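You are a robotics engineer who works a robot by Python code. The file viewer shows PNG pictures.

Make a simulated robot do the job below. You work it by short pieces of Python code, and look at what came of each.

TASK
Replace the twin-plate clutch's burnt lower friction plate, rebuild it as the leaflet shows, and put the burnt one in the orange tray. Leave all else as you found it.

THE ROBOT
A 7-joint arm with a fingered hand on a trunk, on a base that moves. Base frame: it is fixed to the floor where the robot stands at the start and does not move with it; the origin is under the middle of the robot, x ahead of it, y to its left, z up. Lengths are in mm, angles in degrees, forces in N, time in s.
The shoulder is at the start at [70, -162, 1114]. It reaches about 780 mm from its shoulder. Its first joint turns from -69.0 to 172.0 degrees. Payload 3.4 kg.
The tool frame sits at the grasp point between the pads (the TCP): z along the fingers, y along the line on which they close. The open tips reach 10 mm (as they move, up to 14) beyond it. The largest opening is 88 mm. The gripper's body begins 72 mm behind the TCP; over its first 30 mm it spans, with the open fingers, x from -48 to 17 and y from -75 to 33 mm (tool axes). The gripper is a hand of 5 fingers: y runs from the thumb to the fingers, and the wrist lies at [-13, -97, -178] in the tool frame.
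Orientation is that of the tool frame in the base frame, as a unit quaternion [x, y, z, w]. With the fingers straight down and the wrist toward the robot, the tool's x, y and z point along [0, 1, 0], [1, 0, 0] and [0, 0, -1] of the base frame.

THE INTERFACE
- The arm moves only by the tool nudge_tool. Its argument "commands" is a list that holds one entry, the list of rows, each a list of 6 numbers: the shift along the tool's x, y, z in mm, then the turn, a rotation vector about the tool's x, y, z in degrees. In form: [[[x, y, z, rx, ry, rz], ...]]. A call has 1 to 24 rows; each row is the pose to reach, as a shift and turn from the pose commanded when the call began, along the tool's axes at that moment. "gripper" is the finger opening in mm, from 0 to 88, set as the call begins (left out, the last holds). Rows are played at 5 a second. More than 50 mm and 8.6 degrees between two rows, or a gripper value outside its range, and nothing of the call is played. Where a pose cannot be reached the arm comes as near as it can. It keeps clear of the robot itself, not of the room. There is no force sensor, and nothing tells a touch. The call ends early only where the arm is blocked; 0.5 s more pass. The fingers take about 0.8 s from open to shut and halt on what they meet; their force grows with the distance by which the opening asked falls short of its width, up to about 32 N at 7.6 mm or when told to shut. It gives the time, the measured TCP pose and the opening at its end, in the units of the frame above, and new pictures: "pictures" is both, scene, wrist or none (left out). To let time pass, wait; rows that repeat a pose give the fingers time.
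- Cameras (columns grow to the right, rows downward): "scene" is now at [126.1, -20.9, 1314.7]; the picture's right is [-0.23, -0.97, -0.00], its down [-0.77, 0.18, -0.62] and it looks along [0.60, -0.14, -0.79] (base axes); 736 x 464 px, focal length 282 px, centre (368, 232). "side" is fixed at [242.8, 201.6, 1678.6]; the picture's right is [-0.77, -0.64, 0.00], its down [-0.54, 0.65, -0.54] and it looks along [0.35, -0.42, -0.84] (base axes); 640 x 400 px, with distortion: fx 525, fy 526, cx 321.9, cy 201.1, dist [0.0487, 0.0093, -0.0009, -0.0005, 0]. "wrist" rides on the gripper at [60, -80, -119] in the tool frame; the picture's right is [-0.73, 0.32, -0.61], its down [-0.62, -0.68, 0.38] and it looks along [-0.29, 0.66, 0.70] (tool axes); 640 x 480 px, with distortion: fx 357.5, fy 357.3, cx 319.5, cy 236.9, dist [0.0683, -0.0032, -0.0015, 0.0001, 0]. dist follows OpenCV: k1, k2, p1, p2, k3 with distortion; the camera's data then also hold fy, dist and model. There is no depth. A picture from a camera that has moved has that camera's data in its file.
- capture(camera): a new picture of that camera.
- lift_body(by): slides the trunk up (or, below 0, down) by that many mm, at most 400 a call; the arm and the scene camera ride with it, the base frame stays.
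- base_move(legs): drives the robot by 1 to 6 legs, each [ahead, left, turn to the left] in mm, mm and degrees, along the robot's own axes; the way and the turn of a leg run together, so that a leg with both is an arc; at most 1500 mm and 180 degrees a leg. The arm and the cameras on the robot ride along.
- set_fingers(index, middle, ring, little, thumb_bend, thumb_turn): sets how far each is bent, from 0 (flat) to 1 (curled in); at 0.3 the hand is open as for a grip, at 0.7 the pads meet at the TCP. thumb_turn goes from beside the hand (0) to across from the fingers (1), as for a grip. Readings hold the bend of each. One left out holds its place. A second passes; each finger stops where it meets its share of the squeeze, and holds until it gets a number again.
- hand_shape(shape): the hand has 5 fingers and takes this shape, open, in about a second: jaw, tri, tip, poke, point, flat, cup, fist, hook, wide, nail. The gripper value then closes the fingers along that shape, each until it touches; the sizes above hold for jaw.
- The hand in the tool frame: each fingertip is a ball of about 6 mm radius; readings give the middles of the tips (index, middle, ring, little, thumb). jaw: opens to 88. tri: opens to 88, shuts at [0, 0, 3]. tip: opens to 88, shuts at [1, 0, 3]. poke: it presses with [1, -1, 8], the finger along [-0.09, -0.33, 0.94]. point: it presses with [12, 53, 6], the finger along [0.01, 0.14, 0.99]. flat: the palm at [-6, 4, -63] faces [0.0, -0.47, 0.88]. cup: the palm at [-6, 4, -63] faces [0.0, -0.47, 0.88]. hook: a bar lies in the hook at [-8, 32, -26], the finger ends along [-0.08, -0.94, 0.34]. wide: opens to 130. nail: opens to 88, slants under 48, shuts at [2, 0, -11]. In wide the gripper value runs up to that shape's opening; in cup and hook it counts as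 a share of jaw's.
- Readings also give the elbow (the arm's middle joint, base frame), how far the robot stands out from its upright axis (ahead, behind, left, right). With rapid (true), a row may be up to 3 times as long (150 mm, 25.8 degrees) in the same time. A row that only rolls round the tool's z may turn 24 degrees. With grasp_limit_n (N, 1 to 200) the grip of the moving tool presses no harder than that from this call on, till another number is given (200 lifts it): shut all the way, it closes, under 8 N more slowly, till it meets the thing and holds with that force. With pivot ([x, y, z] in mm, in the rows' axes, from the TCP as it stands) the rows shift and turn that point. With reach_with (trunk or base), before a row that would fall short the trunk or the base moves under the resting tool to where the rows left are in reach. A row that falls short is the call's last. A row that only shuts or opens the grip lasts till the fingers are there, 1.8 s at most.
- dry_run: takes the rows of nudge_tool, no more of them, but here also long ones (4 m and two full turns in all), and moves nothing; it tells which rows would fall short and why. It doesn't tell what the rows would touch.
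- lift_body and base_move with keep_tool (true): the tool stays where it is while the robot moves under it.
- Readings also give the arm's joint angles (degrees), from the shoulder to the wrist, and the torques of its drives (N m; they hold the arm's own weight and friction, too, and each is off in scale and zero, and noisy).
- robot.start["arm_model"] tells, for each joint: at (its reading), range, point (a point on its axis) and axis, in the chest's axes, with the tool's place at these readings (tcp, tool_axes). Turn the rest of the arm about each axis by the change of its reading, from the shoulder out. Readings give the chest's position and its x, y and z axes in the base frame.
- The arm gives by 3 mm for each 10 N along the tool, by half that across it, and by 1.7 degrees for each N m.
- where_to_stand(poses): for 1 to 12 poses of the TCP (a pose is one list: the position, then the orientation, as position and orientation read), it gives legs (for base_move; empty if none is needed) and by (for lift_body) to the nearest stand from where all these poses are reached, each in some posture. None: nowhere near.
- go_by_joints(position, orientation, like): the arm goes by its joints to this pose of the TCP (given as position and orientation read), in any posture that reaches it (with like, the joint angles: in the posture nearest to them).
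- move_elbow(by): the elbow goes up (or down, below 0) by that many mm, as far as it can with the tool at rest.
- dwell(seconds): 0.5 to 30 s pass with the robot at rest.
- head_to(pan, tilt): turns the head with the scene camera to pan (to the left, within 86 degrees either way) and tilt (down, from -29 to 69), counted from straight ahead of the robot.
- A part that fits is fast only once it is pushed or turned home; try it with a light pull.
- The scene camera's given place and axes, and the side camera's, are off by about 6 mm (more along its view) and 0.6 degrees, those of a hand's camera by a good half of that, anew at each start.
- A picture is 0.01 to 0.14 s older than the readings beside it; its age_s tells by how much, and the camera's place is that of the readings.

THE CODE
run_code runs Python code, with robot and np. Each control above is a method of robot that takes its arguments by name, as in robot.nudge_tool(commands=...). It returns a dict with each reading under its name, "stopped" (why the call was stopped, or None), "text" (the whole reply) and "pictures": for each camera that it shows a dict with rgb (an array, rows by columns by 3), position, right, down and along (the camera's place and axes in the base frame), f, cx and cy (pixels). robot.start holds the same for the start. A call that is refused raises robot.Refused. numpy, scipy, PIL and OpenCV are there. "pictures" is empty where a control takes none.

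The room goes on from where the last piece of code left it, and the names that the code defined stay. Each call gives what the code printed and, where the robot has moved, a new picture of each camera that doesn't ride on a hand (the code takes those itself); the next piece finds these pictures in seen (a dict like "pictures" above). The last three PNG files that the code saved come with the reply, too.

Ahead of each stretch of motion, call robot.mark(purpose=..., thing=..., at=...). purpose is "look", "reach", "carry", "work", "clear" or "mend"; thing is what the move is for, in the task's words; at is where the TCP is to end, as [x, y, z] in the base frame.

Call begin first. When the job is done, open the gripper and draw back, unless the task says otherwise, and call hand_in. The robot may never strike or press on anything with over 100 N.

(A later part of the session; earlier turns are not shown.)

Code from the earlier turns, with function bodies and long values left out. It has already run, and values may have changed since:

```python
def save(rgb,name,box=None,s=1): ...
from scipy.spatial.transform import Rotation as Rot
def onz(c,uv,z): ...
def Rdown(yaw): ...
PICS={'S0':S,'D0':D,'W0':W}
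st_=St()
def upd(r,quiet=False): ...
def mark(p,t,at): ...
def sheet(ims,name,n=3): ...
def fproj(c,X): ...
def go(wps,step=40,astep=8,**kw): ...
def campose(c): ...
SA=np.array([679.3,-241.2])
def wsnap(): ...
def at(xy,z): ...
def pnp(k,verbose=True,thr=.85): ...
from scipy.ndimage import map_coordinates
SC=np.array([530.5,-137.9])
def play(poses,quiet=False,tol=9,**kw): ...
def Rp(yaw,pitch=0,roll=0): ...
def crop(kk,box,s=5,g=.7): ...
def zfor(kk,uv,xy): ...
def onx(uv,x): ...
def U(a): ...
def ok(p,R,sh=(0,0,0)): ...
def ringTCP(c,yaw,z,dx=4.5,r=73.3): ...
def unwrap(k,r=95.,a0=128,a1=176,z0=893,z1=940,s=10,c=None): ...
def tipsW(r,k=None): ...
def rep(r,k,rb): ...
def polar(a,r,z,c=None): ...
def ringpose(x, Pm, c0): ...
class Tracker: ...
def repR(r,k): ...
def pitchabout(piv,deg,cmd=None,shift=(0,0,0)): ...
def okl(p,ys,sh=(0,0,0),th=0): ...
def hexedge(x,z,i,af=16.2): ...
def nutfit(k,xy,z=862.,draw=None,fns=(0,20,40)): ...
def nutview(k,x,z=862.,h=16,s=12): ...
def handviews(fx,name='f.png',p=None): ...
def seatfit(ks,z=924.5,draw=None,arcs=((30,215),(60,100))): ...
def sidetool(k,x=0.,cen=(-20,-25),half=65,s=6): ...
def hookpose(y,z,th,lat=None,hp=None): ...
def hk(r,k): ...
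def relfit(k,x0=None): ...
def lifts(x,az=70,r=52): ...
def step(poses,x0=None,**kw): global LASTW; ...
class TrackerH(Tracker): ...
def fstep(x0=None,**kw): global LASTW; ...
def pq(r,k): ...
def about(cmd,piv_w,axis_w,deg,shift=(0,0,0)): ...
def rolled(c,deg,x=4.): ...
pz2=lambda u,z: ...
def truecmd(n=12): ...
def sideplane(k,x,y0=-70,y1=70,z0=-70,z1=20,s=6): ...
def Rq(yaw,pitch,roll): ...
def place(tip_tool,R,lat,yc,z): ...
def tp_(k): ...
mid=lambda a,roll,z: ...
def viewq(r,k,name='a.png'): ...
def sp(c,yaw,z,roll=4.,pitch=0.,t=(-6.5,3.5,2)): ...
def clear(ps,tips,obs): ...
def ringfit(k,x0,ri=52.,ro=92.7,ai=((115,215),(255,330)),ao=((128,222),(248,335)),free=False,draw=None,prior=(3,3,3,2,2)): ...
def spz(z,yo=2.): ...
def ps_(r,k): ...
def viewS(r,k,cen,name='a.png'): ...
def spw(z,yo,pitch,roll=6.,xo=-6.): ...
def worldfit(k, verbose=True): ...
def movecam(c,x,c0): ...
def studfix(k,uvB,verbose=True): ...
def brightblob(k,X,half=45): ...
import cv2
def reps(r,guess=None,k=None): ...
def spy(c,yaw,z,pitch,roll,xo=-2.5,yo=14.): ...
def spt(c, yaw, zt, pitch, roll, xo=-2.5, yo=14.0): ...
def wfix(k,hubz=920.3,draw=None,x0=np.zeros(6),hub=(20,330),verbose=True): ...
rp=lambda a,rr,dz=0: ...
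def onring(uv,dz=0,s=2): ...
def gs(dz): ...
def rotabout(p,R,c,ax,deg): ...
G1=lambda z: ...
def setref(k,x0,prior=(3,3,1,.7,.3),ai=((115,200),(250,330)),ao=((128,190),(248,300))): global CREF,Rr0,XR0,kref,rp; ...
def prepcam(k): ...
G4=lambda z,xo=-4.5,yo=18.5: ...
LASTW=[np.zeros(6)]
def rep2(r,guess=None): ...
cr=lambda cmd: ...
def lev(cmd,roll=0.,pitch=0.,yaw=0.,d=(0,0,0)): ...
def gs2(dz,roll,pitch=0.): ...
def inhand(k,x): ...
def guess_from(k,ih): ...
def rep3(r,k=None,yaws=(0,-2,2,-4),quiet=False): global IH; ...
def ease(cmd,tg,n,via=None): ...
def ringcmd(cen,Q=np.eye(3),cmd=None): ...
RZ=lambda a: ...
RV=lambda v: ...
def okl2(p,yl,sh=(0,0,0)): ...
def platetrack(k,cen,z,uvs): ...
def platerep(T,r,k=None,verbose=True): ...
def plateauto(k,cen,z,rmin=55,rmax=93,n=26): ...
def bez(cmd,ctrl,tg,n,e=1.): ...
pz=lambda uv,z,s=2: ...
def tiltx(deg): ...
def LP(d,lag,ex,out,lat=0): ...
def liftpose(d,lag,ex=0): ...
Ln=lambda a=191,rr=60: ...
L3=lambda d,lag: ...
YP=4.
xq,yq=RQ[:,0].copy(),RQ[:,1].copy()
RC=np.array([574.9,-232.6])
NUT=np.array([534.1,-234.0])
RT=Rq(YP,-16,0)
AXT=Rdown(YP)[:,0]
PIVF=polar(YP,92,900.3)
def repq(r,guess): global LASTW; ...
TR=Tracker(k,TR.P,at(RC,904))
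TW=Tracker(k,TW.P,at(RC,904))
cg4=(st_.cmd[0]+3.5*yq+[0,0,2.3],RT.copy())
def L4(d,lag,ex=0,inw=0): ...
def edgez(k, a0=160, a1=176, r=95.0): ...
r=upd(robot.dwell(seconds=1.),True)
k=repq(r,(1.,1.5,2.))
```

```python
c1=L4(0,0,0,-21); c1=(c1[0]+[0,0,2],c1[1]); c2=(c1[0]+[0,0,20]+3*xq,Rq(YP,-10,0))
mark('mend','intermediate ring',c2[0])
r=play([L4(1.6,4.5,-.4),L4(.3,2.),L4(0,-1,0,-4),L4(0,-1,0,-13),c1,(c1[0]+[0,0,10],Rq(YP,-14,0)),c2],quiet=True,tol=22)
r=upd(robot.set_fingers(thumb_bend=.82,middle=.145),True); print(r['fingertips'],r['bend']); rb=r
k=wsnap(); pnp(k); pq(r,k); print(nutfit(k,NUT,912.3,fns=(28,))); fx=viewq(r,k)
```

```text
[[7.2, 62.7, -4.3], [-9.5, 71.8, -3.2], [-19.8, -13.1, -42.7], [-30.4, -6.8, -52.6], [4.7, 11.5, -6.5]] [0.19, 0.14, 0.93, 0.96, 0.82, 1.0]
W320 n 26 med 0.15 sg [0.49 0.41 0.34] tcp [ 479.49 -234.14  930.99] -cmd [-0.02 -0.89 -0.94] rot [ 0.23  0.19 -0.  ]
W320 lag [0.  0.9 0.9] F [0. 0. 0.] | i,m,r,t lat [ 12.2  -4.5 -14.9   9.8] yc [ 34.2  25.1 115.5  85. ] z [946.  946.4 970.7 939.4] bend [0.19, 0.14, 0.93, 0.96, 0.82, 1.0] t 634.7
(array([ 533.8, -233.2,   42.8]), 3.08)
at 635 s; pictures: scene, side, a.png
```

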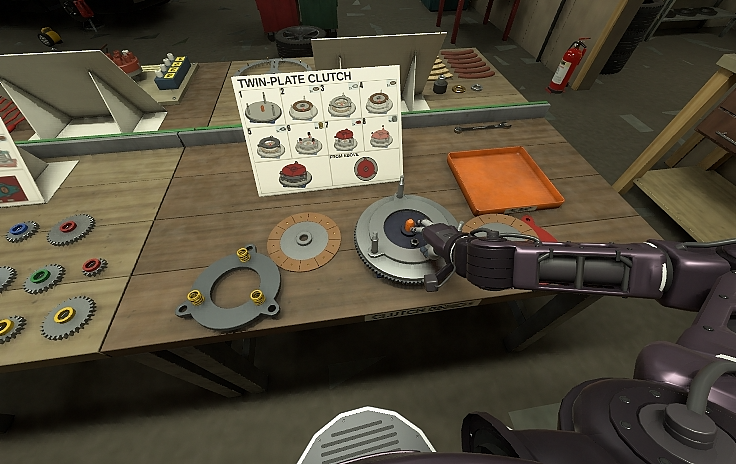

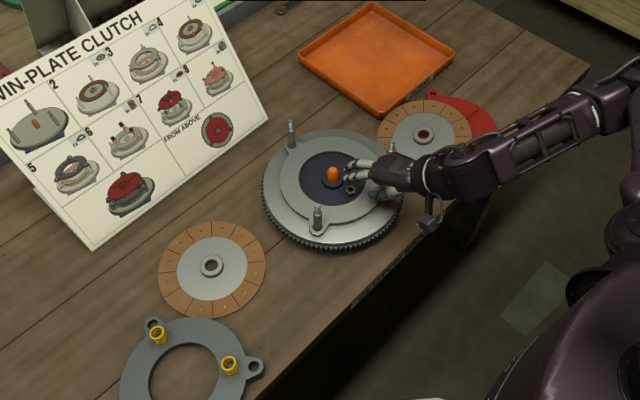

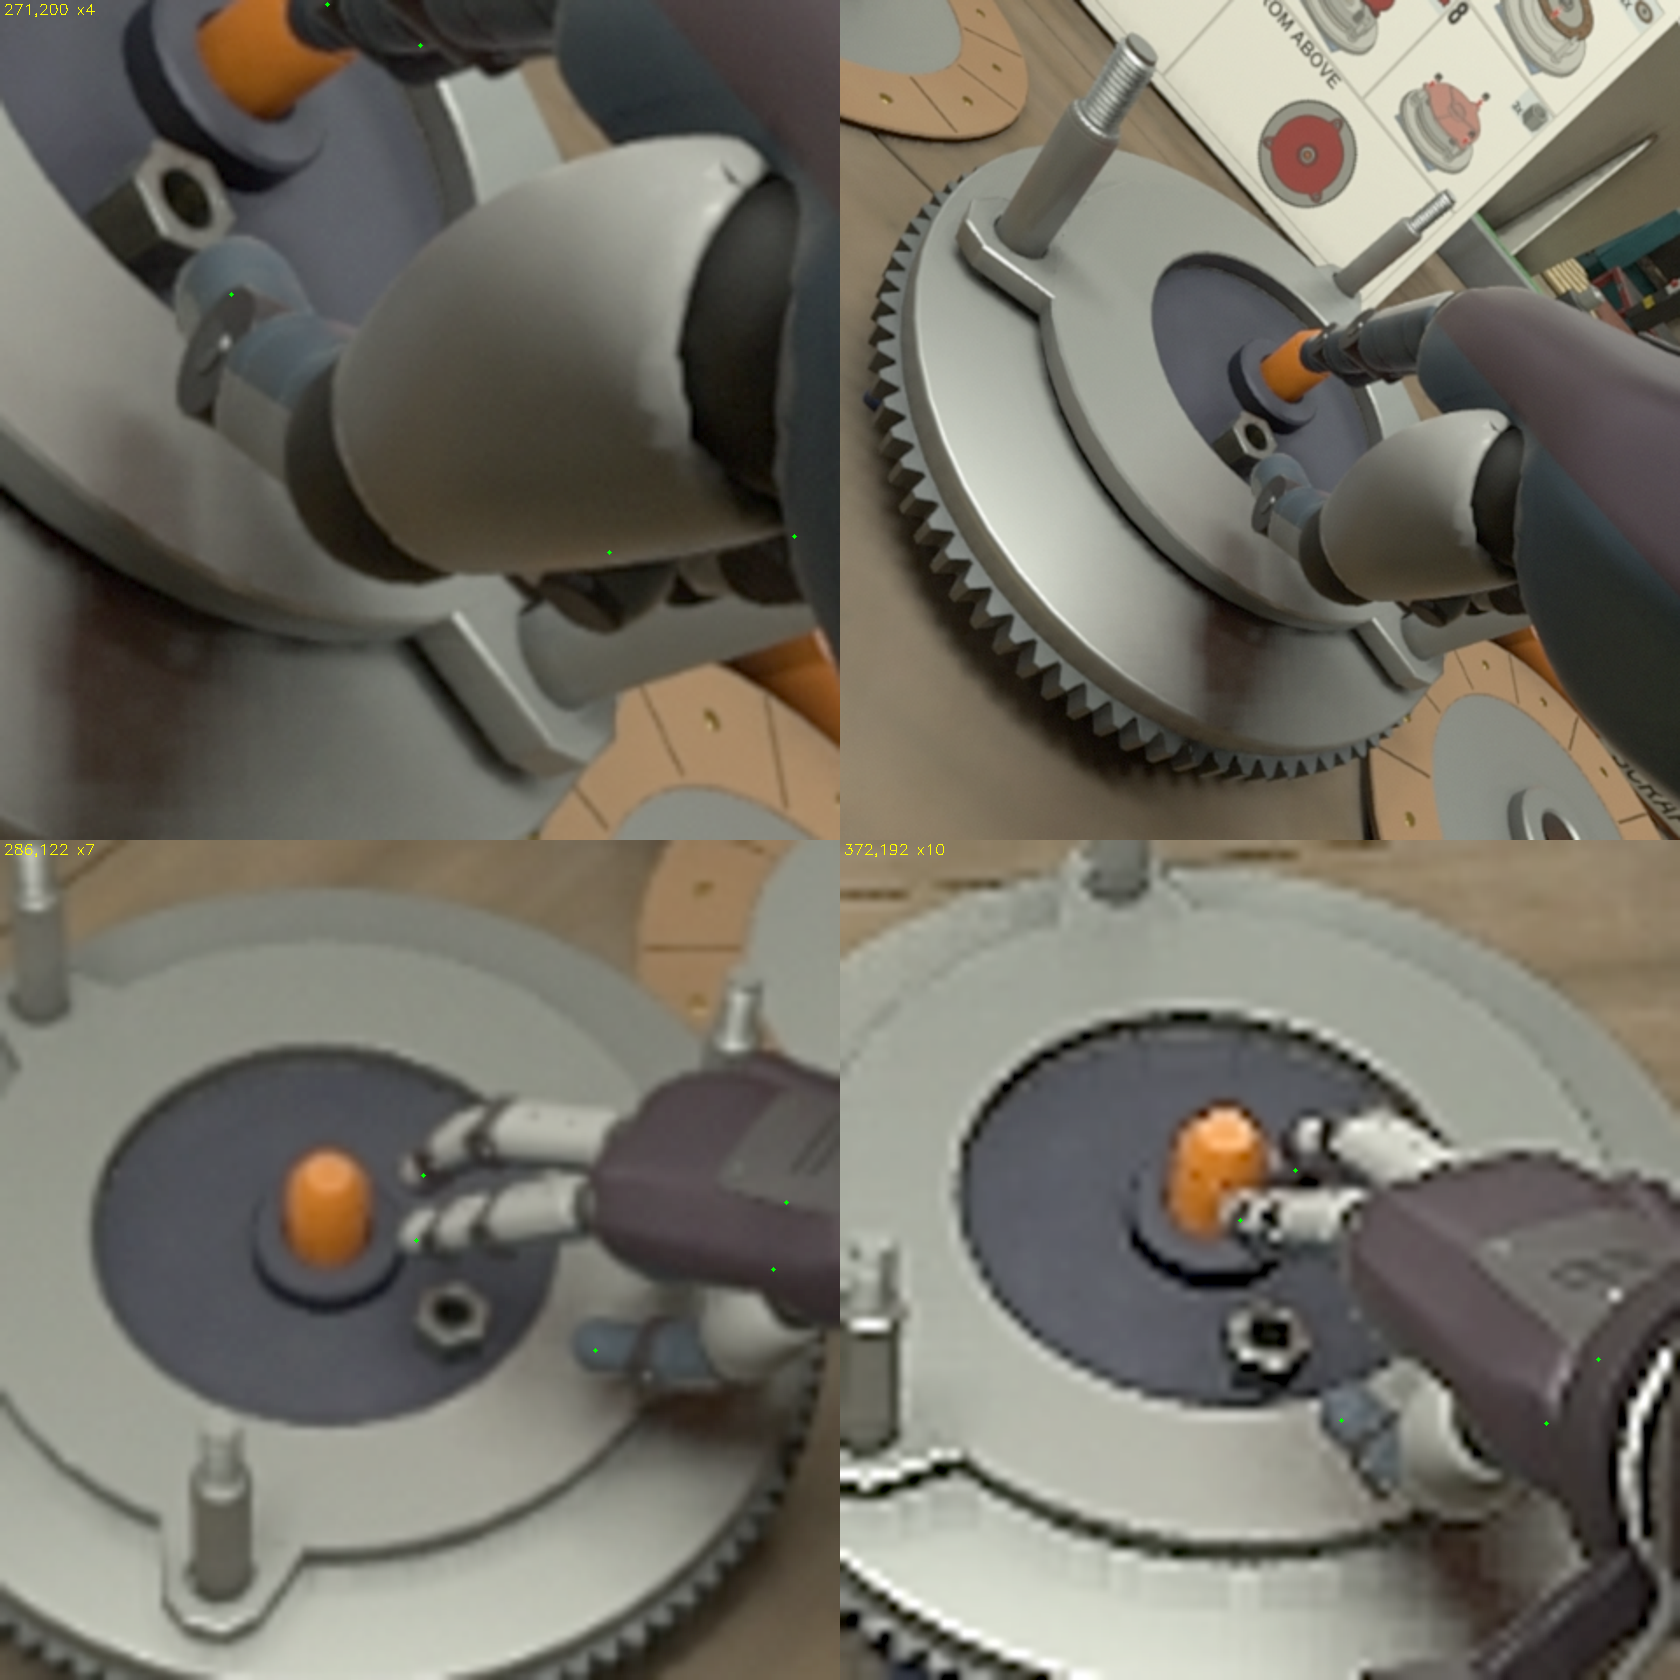

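```python
Rp=Rq(YP,3,0); tm=(-9.5,71.8,-3.2); off=np.array([.3,.7,.6])
M=lambda R,lat,yc,z:(place(tm,R,lat,yc,z)+off,R)
mark('work','nut',M(Rp,1.2,37.3,912)[0])
r=play([M(Rq(YP,-5,0),-1.5,24,936),M(Rq(YP,0,0),.8,23,925),M(Rp,1.2,23.3,917),M(Rp,1.2,24,914.5),M(Rp,1.2,27.5,912.5),M(Rp,1.2,32.5,911.5),M(Rp,1.2,36.5,911.5)],quiet=True)
k=wsnap(); pnp(k); pq(r,k); print(r['fingertips'][1]); fx=viewq(r,k)
```

```text
W321 n 17 med 0.42 sg [0.5  0.56 0.58] tcp [ 466.13 -229.18  913.37] -cmd [-0.22 -0.39  0.7 ] rot [ 0.23  0.28 -0.1 ]
W321 lag [ 0.2  0.4 -0.7] F [ 0.4  0.6 -0.3] | i,m,r,t lat [18.1  1.3 -8.9 15.7] yc [ 45.4  36.4 118.9  96.4] z [914.1 912.4 956.7 919.2] bend [0.19, 0.14, 0.93, 0.96, 0.82, 1.0] t 636.4
[-9.5, 71.8, -3.2]
at 636 s; pictures: scene, side, a.png
```

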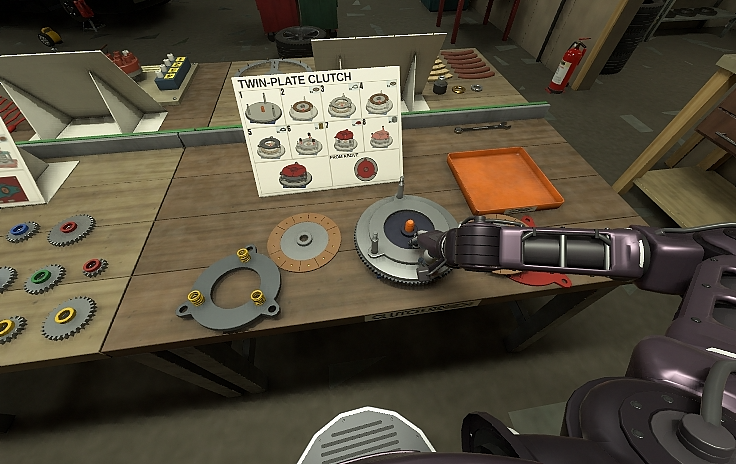

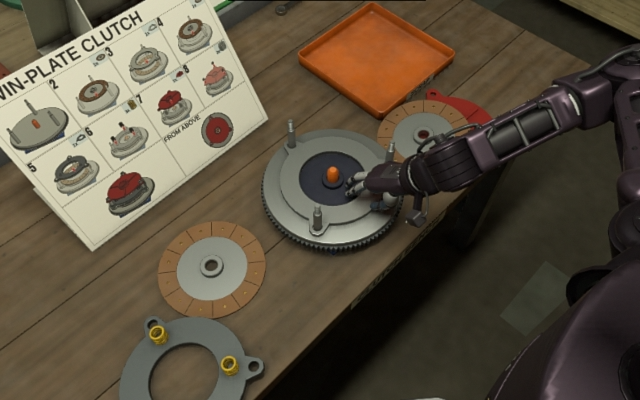

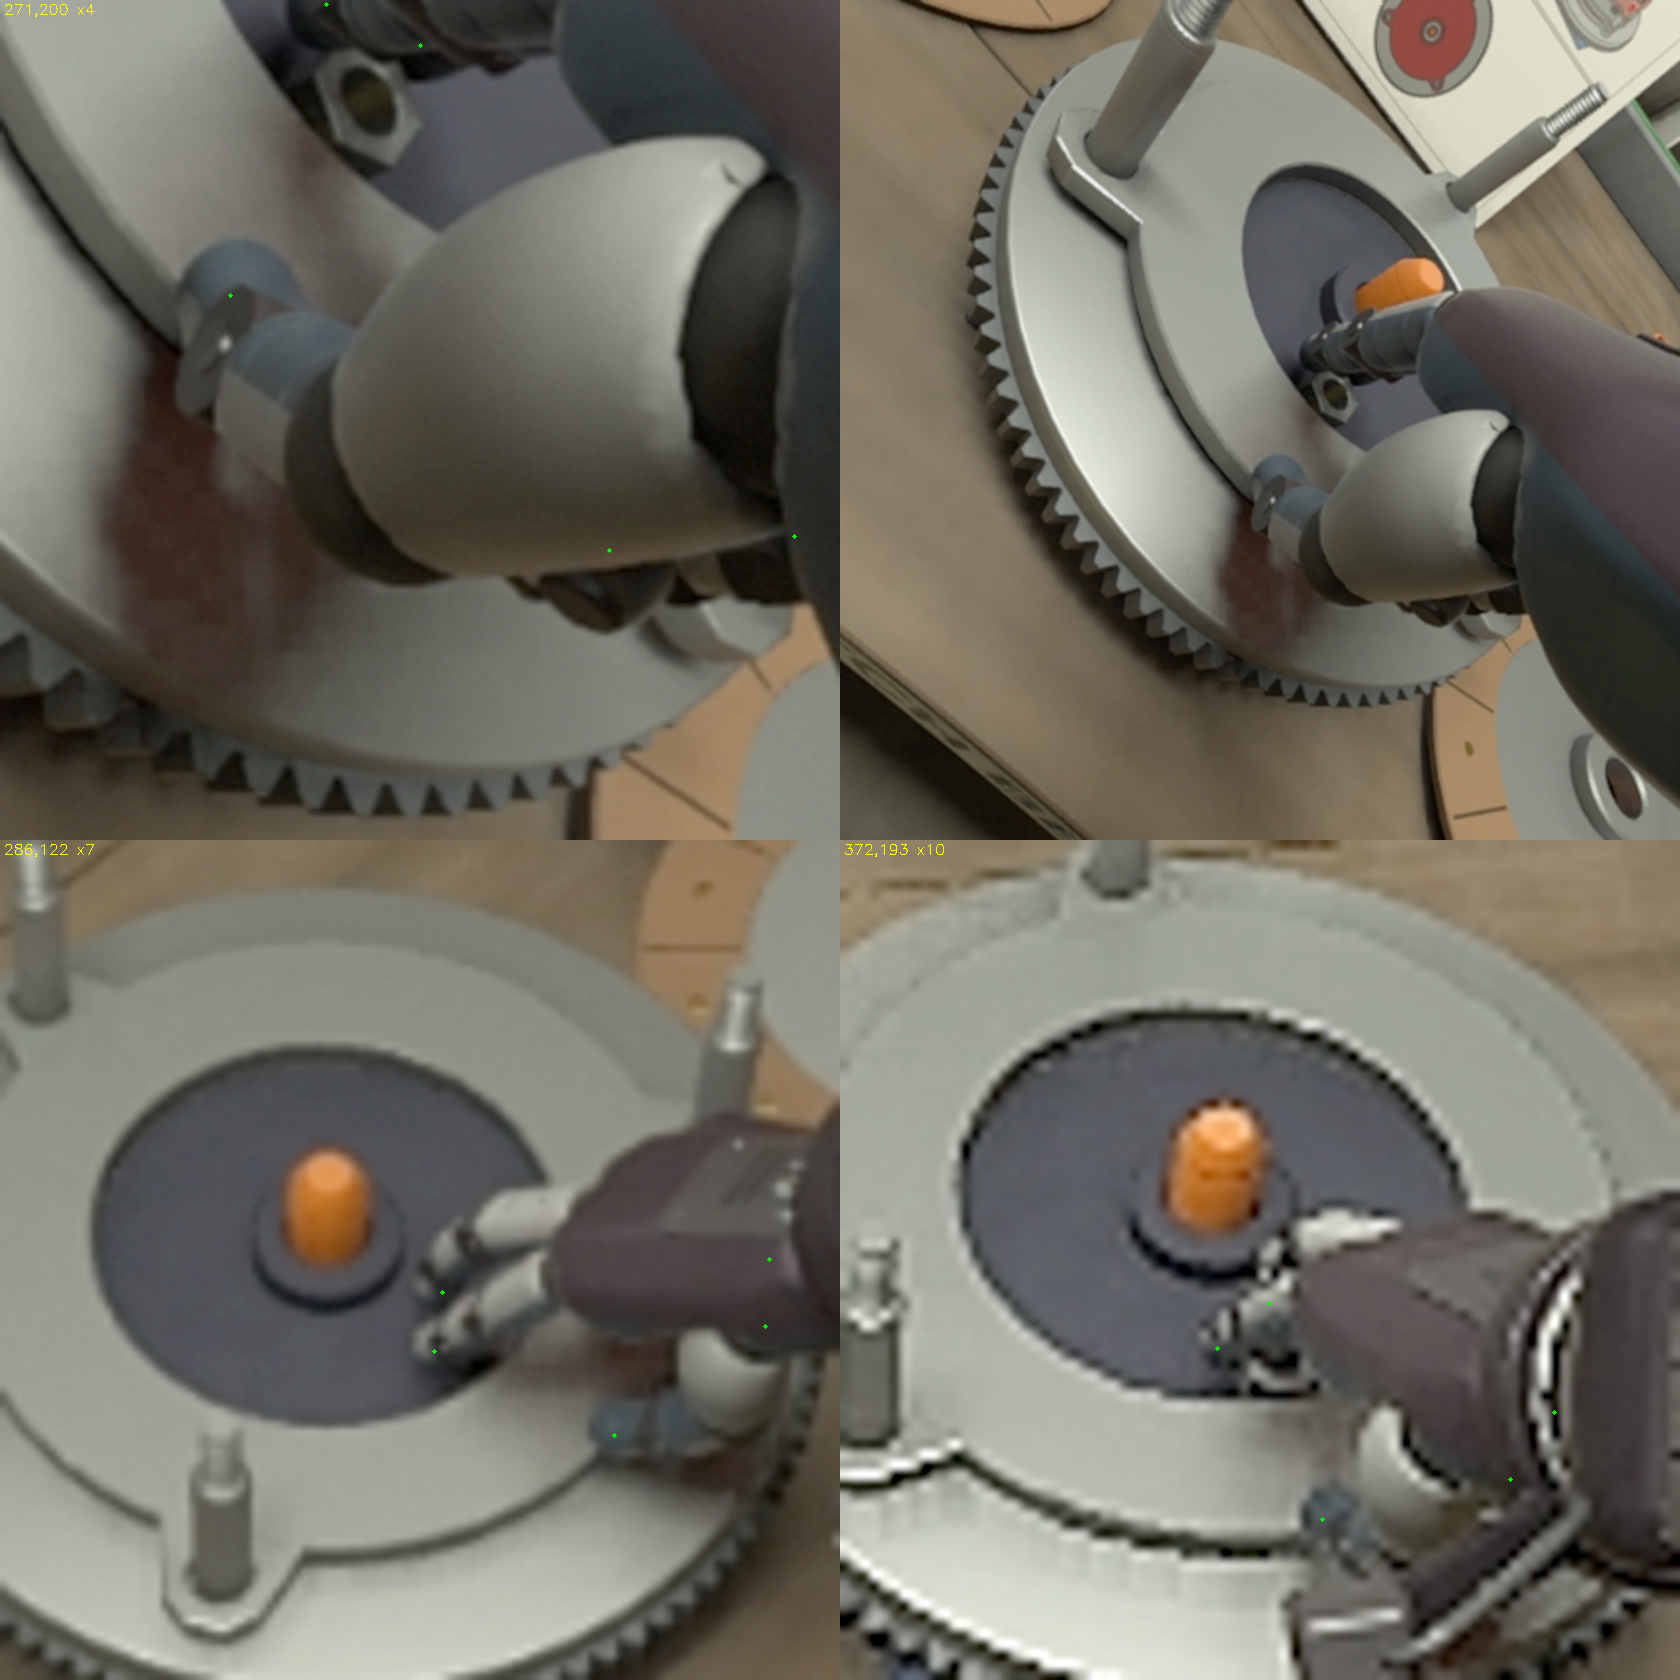

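```python
c=PICS[k]; u=onz(c,np.array([271+367/4-.4,200+108/4-.4]),912.3); print(u,(u-at(RC,0))@np.c_[xq,-yq])
xn,q=nutfit(k,u[:2],912.3,fns=(4,24,44)); print(xn,q,(at(xn,0)-at(RC,0))@np.c_[xq,-yq])
sheet([nutview(k,list(xn),912.3)],'a.png',1)
```

```text
[ 521.64 -231.07  912.3 ] [ 5.24 53.02]
[ 522.3 -230.6   23.9] 2.63 [ 5.66 52.33]
at 636 s; pictures: a.png
```

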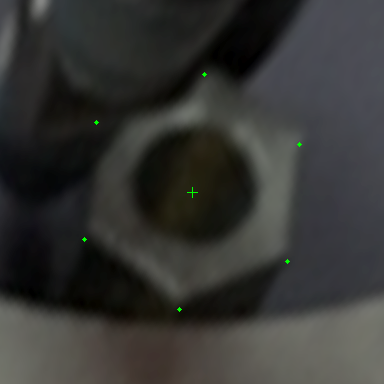

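```python
p1,R1=st_.cmd; yq0=yq.copy()
YP=-3.; RQ=Rdown(YP); xq,yq=RQ[:,0].copy(),RQ[:,1].copy(); AXT=xq.copy(); PIVF=polar(YP,92,900.3)
NUT=xn[:2].copy(); print((at(NUT,0)-at(RC,0))@np.c_[xq,-yq])
tt=(4.7,11.5,-6.5); Th=lambda R,lat,yc,z:(place(tt,R,lat,yc,z)+np.array([.3,.4,0]),R)
RT=Rq(YP,-19,0); tg=Th(RT,13.,102.8,903.8)
mark('reach','intermediate ring',tg[0])
r=play([(p1+2*yq0+[0,0,5],R1),Th(Rq(1,-4,0),14.5,97,925),Th(Rq(-2,-11,0),13.5,102.5,919),Th(Rq(YP,-17,0),13,103.5,911),Th(RT,13,103,906),tg],quiet=True); rb=r
k=wsnap(); pnp(k); pq(r,k); print(r['fingertips'][4]); kref=k; c=PICS[k]; fx=viewq(r,k)
```

```text
[-0.76 52.63]
W322 n 27 med 0.14 sg [0.48 0.39 0.36] tcp [ 464.43 -218.53  894.85] -cmd [ 0.2  -0.46  0.94] rot [ 0.26  0.14 -0.08]
W322 lag [-0.2  0.5 -0.9] F [0. 0. 0.] | i,m,r,t lat [ 15.2  -2.  -11.7  12.9] yc [ 53.1  44.1 137.3 102.3] z [919.2 920.5 930.9 904.7] bend [0.19, 0.14, 0.93, 0.96, 0.82, 1.0] t 638.0
[4.7, 11.5, -6.5]
at 638 s; pictures: scene, side, a.png
```

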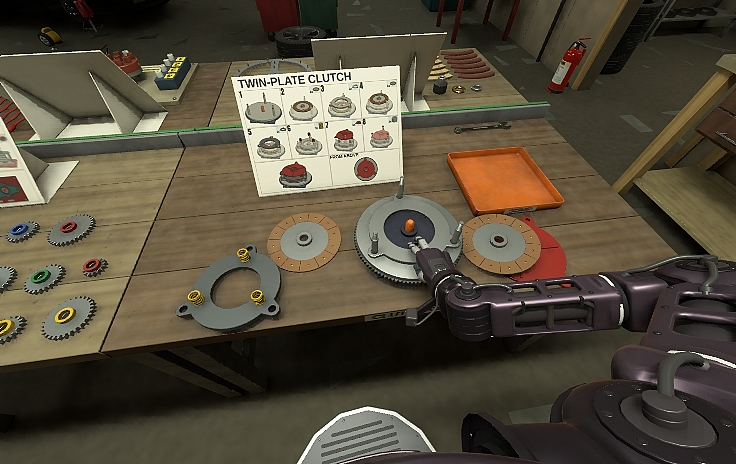

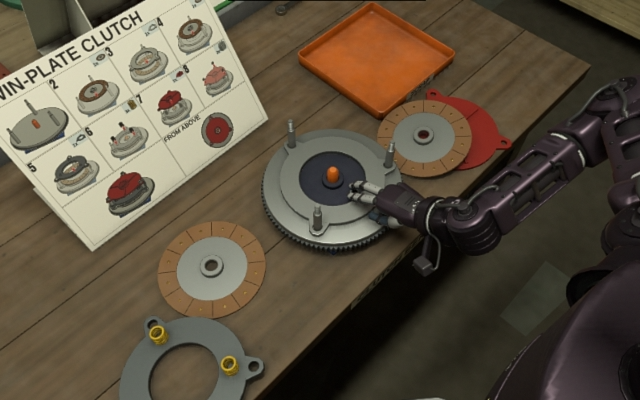

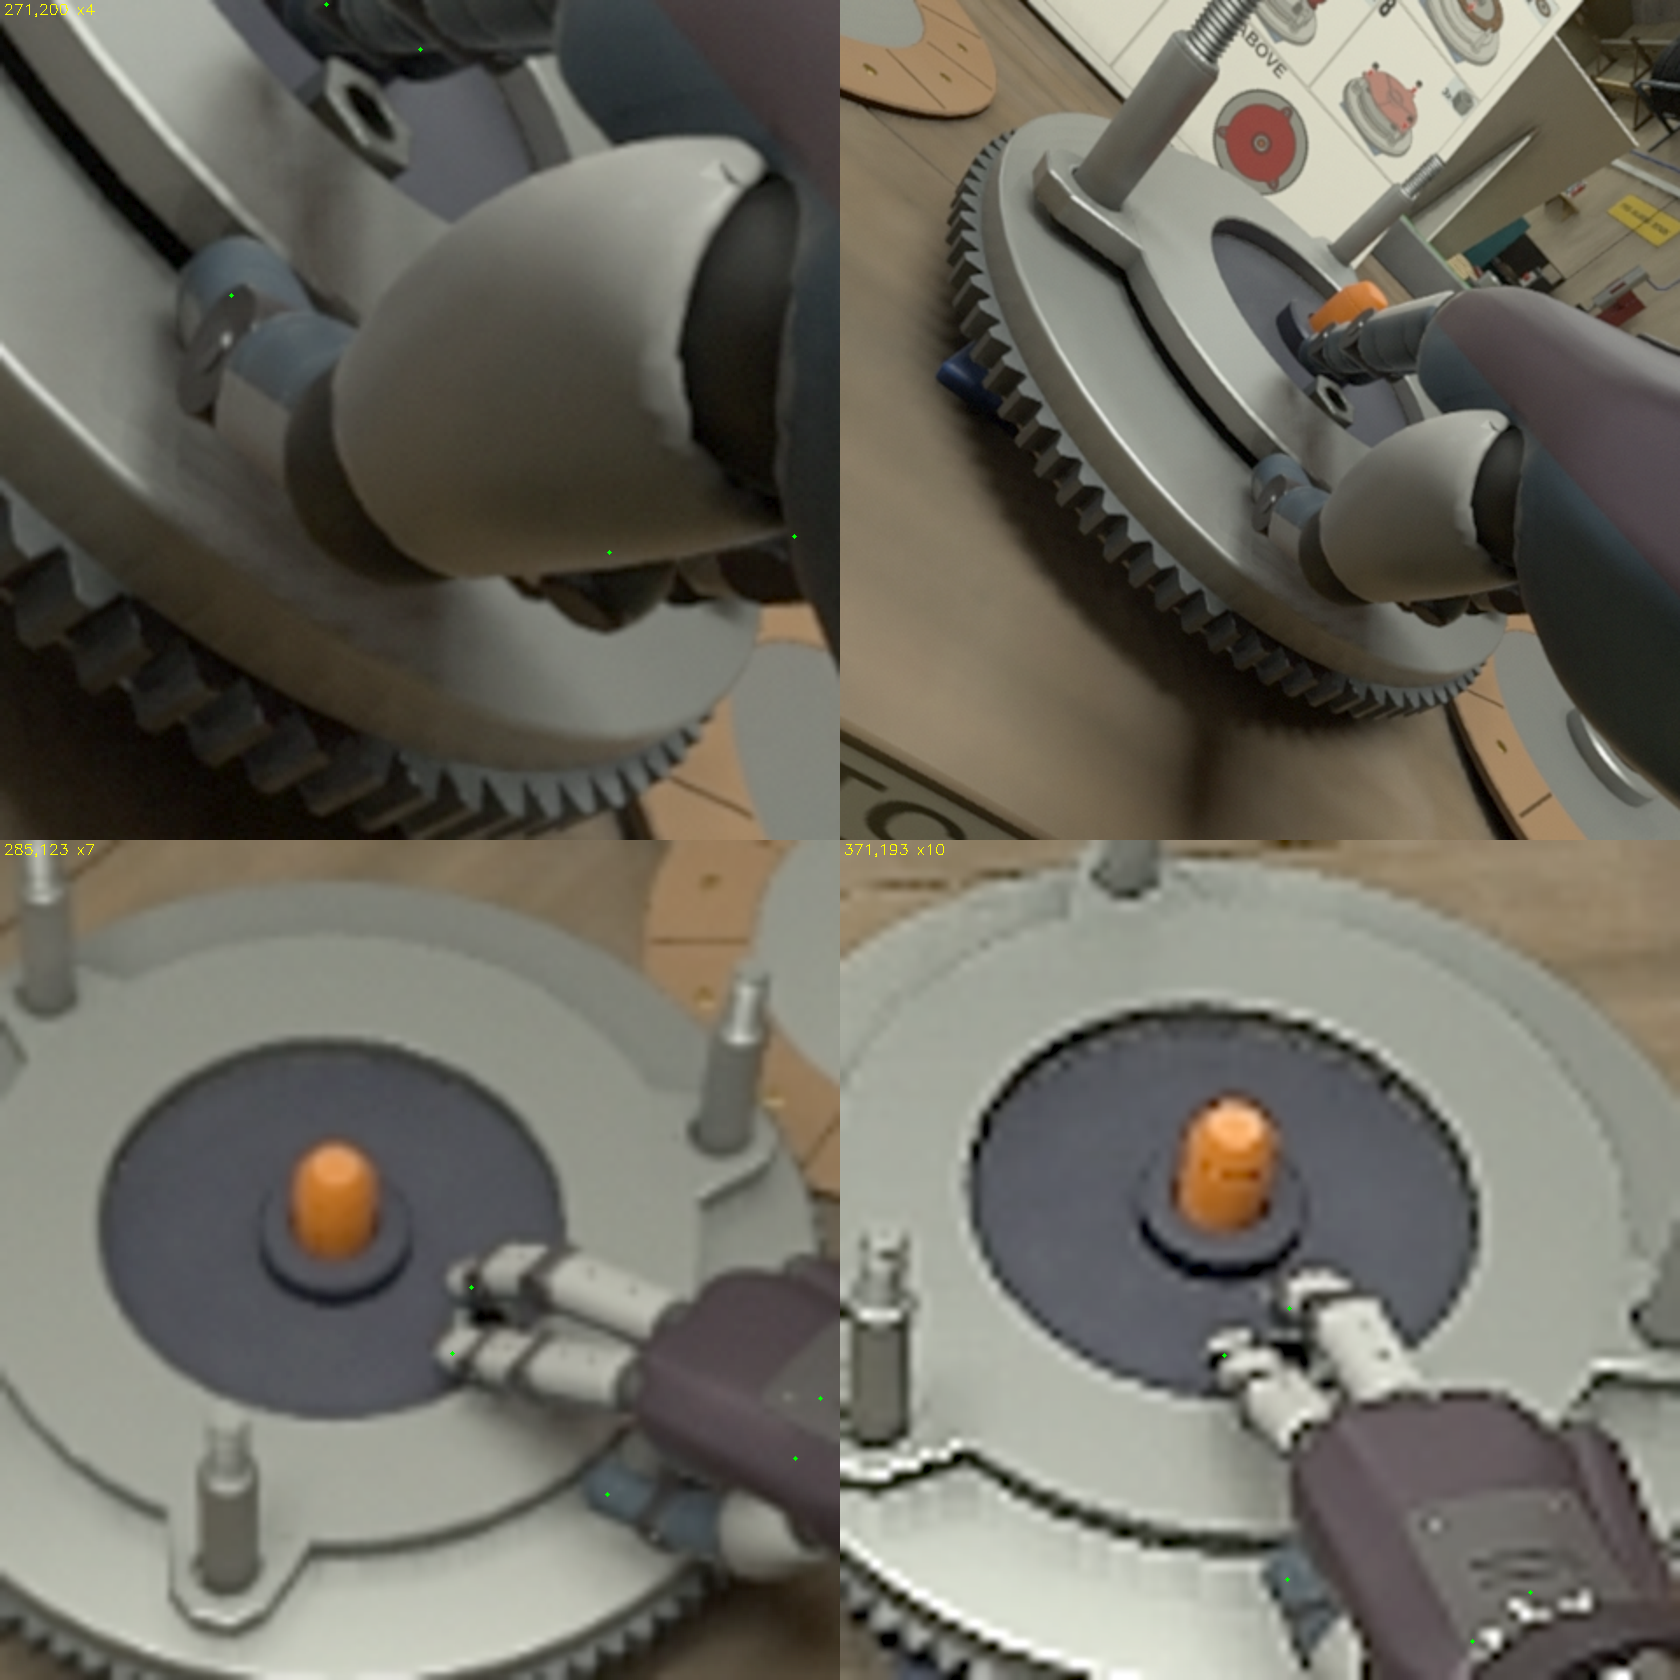

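```python
ptsW=[polar(a,129,887) for a in (115,128,140,150,160,168,176,184,192)]+[at(SA,955),at(SA,972),at(SC,953)]+[polar(a,123,895.5) for a in (140,165)]
TW=Tracker(kref,ptsW,at(RC,904))
def repz(r):
    global LASTW
    k=wsnap(); pnp(k,False); c=PICS[k]; xw,ew=TW.fit(k,np.zeros(6))
    Rw=Rot.from_rotvec(np.radians(TW.x[3:])).as_matrix(); c['position']=Rw.T@(c['position']-TW.c0-TW.x[:3])+TW.c0
    for n in ('right','down','along'): c[n]=Rw.T@c[n]
    pq(r,k); LASTW=k; T=tipsW(r,k); p,R=campose(c); e=edgez(k,150,162)
    print('   corr',xw,ew,'edge',e,'thumb above edge %.1f'%(T[4,2]-900.3-(e-E0)*187/183),np.array(r['fingertips'])[[0,1,4]].tolist(),'pitch %.1f roll %.1f'%(np.degrees(np.arcsin(-R[2,1])),np.degrees(np.arcsin(R[2,0])))); return k,e
E0=edgez(kref,150,162); print(E0)
p0=st_.cmd[0].copy()
T2=lambda pit,inw,dz:(lambda c_:(c_[0]+inw*yq+[0,0,dz],c_[1]))(about((p0,RT),p0+RT@np.array(tt),AXT,pit+19))
r=play([T2(-19,2,-2),T2(-18,7,-2),T2(-17,12,-.5),T2(-16,16,1)],quiet=True,tol=18); k,e=repz(r); fx=viewq(r,k)
```

```text
907.6
W323 lag [ 8.9  0.5 -1.3] F [ 1.5 14.7 -4.3] | i,m,r,t lat [ 14.9  -2.3 -12.6  12. ] yc [ 45.5  36.3 128.8  97. ] z [918.  918.7 934.  902.9] bend [0.19, 0.14, 0.93, 0.96, 0.8, 1.0] t 639.3
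   corr [ 1.04 -0.07 -0.06 -0.32 -0.   -0.24] 0.115 edge 899.7 thumb above edge 10.7 [[7.2, 62.7, -4.3], [-10.1, 71.7, -2.7], [4.3, 9.1, -3.8]] pitch -15.8 roll 0.6
at 639 s; pictures: scene, side, a.png
```

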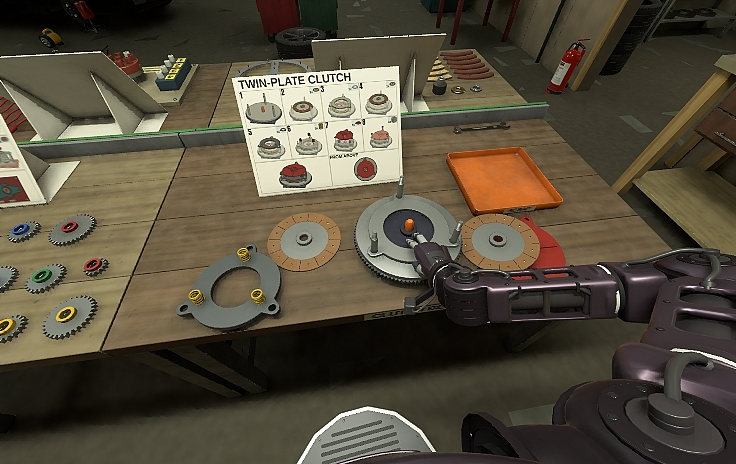

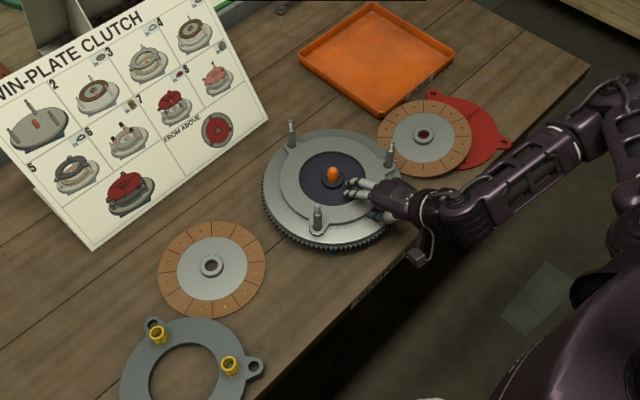

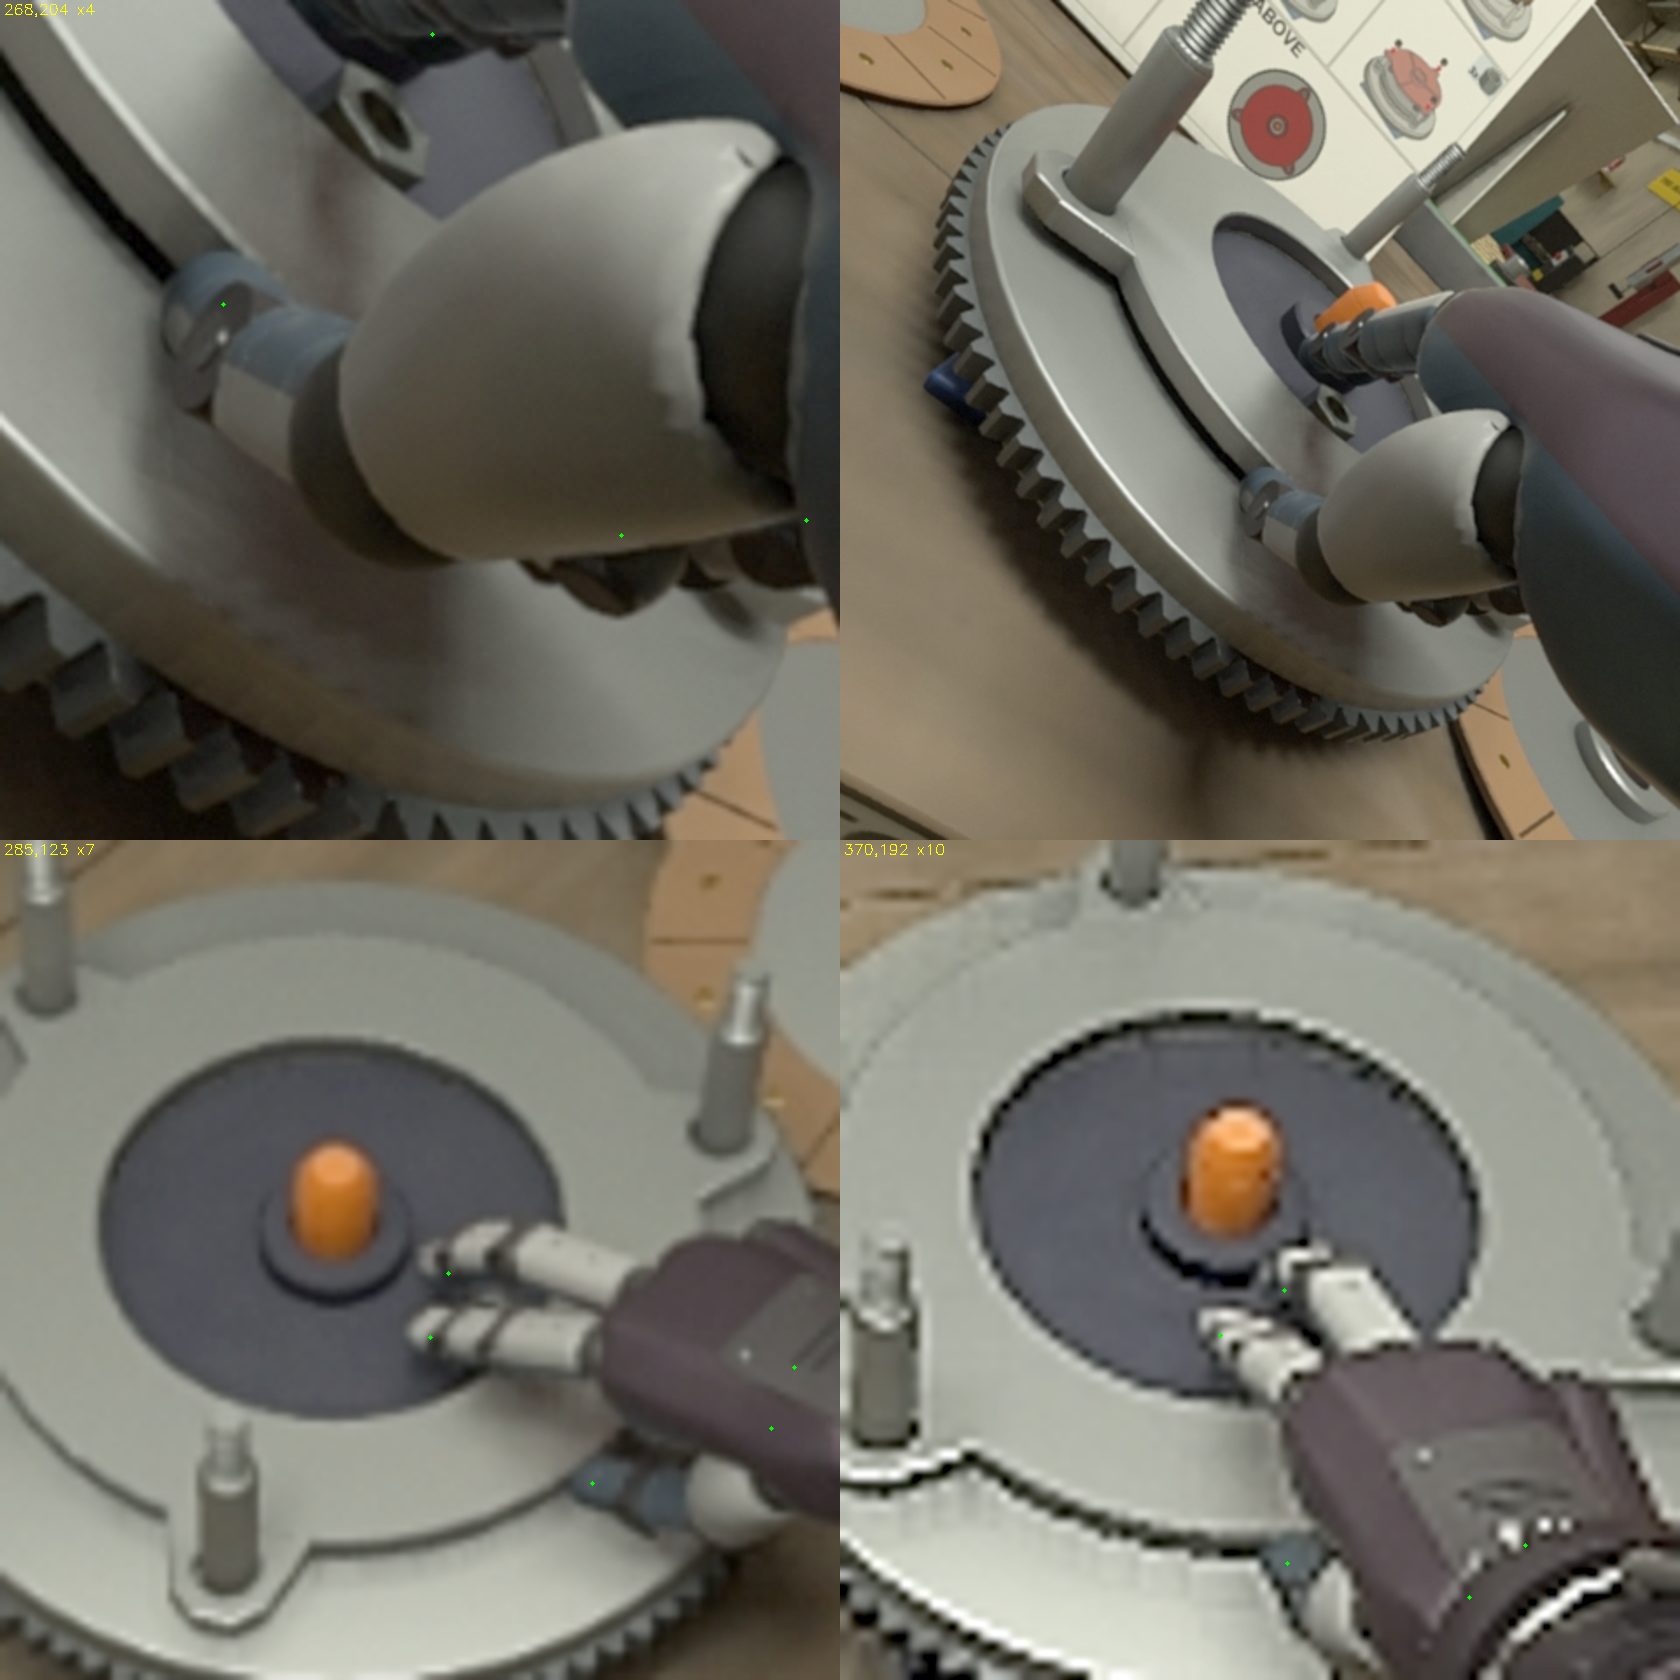

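```python
def edgez(k,a0=150,a1=162,r=95.):
    Z=np.arange(896,935,.1); out=[]; G=cv2.GaussianBlur(np.log(PICS[k]['rgb'].astype('f4').mean(2)+12),(0,0),.7)
    for a in np.arange(a0,a1+.1,1.5):
        uv=fproj(PICS[k],np.c_[np.full(len(Z),RC[0]+.8+r*np.cos(np.radians(a))),np.full(len(Z),RC[1]+r*np.sin(np.radians(a))),Z])
        d=np.gradient(map_coordinates(G,[uv[:,1],uv[:,0]],order=3)); out.append(Z[d.argmax()])
    return round(float(np.median(out)),2)
E0=edgez(k); print(E0,edgez(kref)); TW=Tracker(k,TW.P,at(RC,904))
cg5=(st_.cmd[0]+2.5*yq+[0,0,1.3],st_.cmd[1].copy())
def L5(d,lag,ex=0,inw=0):
    c_=about(cg5,PIVF,AXT,d,(0,0,lag)); c_=about(c_,c_[0]+c_[1]@np.array([4.3,9.,-3.5])-10.5*yq-[0,0,3.5],AXT,ex); return (c_[0]+inw*yq,c_[1])
mark('work','intermediate ring',L5(5.5,5)[0])
r=play([L5(0,-.5),L5(0,2.5),L5(.2,4.5),L5(.7,5),L5(1.3,5),L5(1.9,5),L5(1.9,5)],quiet=True,tol=22); k,e=repz(r)
sheet([unwrap(kk,95.,130,175,890,930) for kk in ('W323',k)],'b.png',2)
```

```text
899.9 899.9
W324 lag [10.  -0.3  2.3] F [ 1.9 19.1  2. ] | i,m,r,t lat [ 15.6  -1.6 -11.5  16.7] yc [ 43.5  34.4 126.2  95.2] z [924.7 925.2 943.8 912.9] bend [0.19, 0.14, 0.93, 0.96, 0.78, 0.98] t 640.9
   corr [ 0.26 -0.37 -0.    0.23  0.09  0.18] 0.096 edge 899.4 thumb above edge 13.1 [[7.2, 62.7, -4.3], [-10.1, 71.7, -2.7], [8.3, 9.6, -5.2]] pitch -13.8 roll 0.2
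at 641 s; pictures: scene, side, b.png
```

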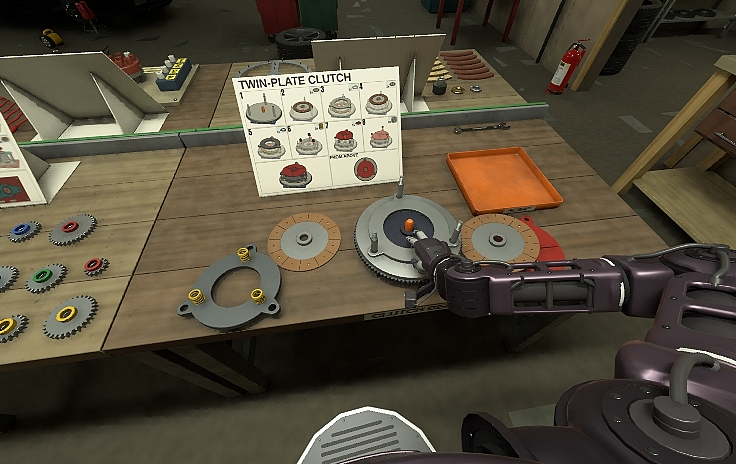

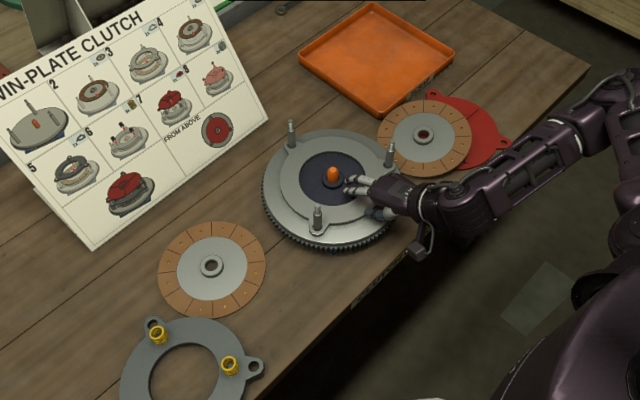

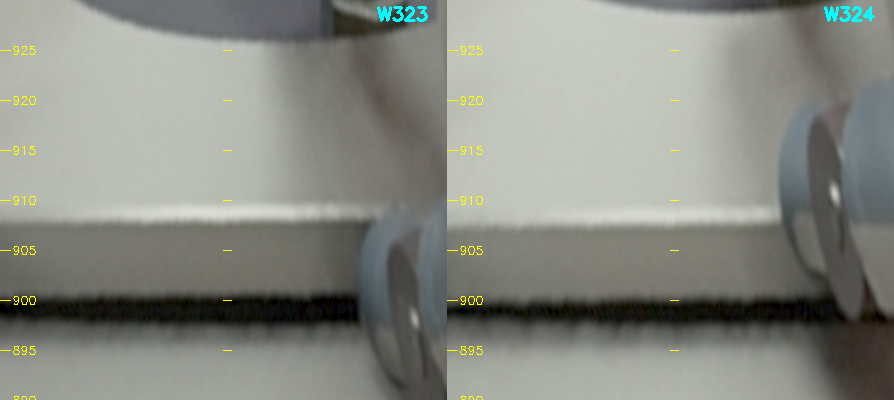

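```python
tgt=L5(1.9,5,0,-18); print(tgt[0])
mark('clear','intermediate ring',tgt[0])
r=go([tgt],step=9)
k,e=repz(r)
print(r['fingertips'])
save(PICS[k]['rgb'],'w.png') if False else None
```

```text
[ 464.21 -218.07  907.83]
t=641.8 p [ 464.8 -217.4  907.9] yaw -3.2 z-ax [14.23 -0.31] gap 23.1 q [46.6, 68.1, -88.5, 138.7, -3.4, -72.7, 92.7]  
   err [0.59 0.67 0.07] [ 0.45 -0.3  -0.05]
W325 lag [-0.1 -0.2  0.2] F [ 1.8  2.5 -2.5] | i,m,r,t lat [ 15.9  -1.4 -11.   24. ] yc [ 51.5  42.5 134.6  85.4] z [927.4 928.1 945.6 943.2] bend [0.19, 0.14, 0.93, 0.96, 0.95, 0.77] t 641.8
   corr [-0.01 -0.01  0.01  0.2   0.06  0.13] 0.09 edge 899.6 thumb above edge 43.2 [[7.2, 62.7, -4.3], [-10.1, 71.7, -2.7], [15.2, 33.8, -28.0]] pitch -14.4 roll 0.2
[[7.2, 62.7, -4.3], [-10.1, 71.7, -2.7], [-19.8, -13.1, -42.7], [-29.9, -6.3, -51.1], [15.2, 33.8, -28.0]]
at 642 s; pictures: scene, side
```

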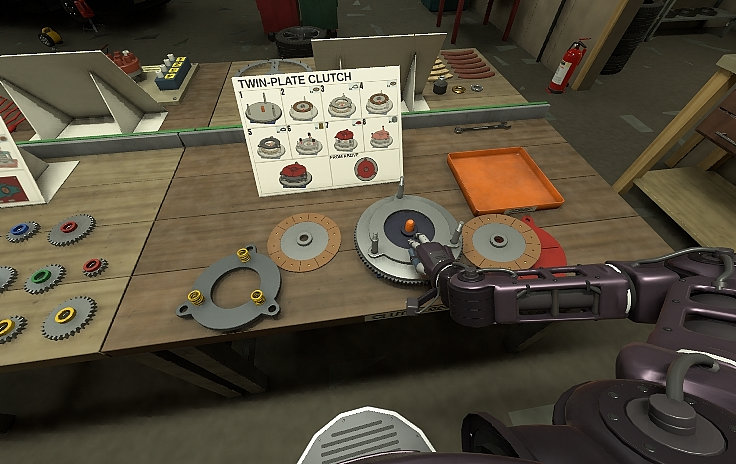

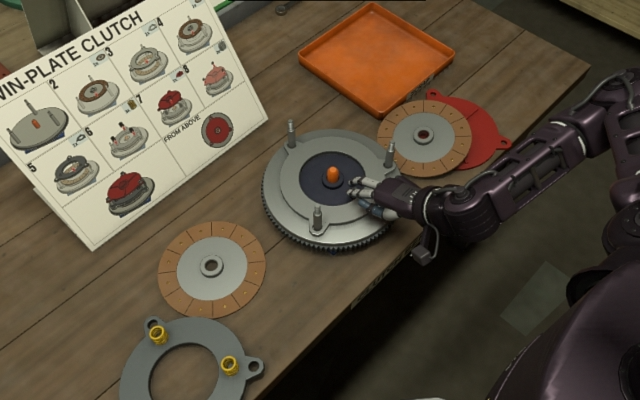

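```python
fx=viewq(st_.r,k)
print(st_.r['bend'], st_.r['fingertips'])
```

```text
[0.19, 0.14, 0.93, 0.96, 0.95, 0.77] [[7.2, 62.7, -4.3], [-10.1, 71.7, -2.7], [-19.8, -13.1, -42.7], [-29.9, -6.3, -51.1], [15.2, 33.8, -28.0]]
at 642 s; pictures: a.png
```

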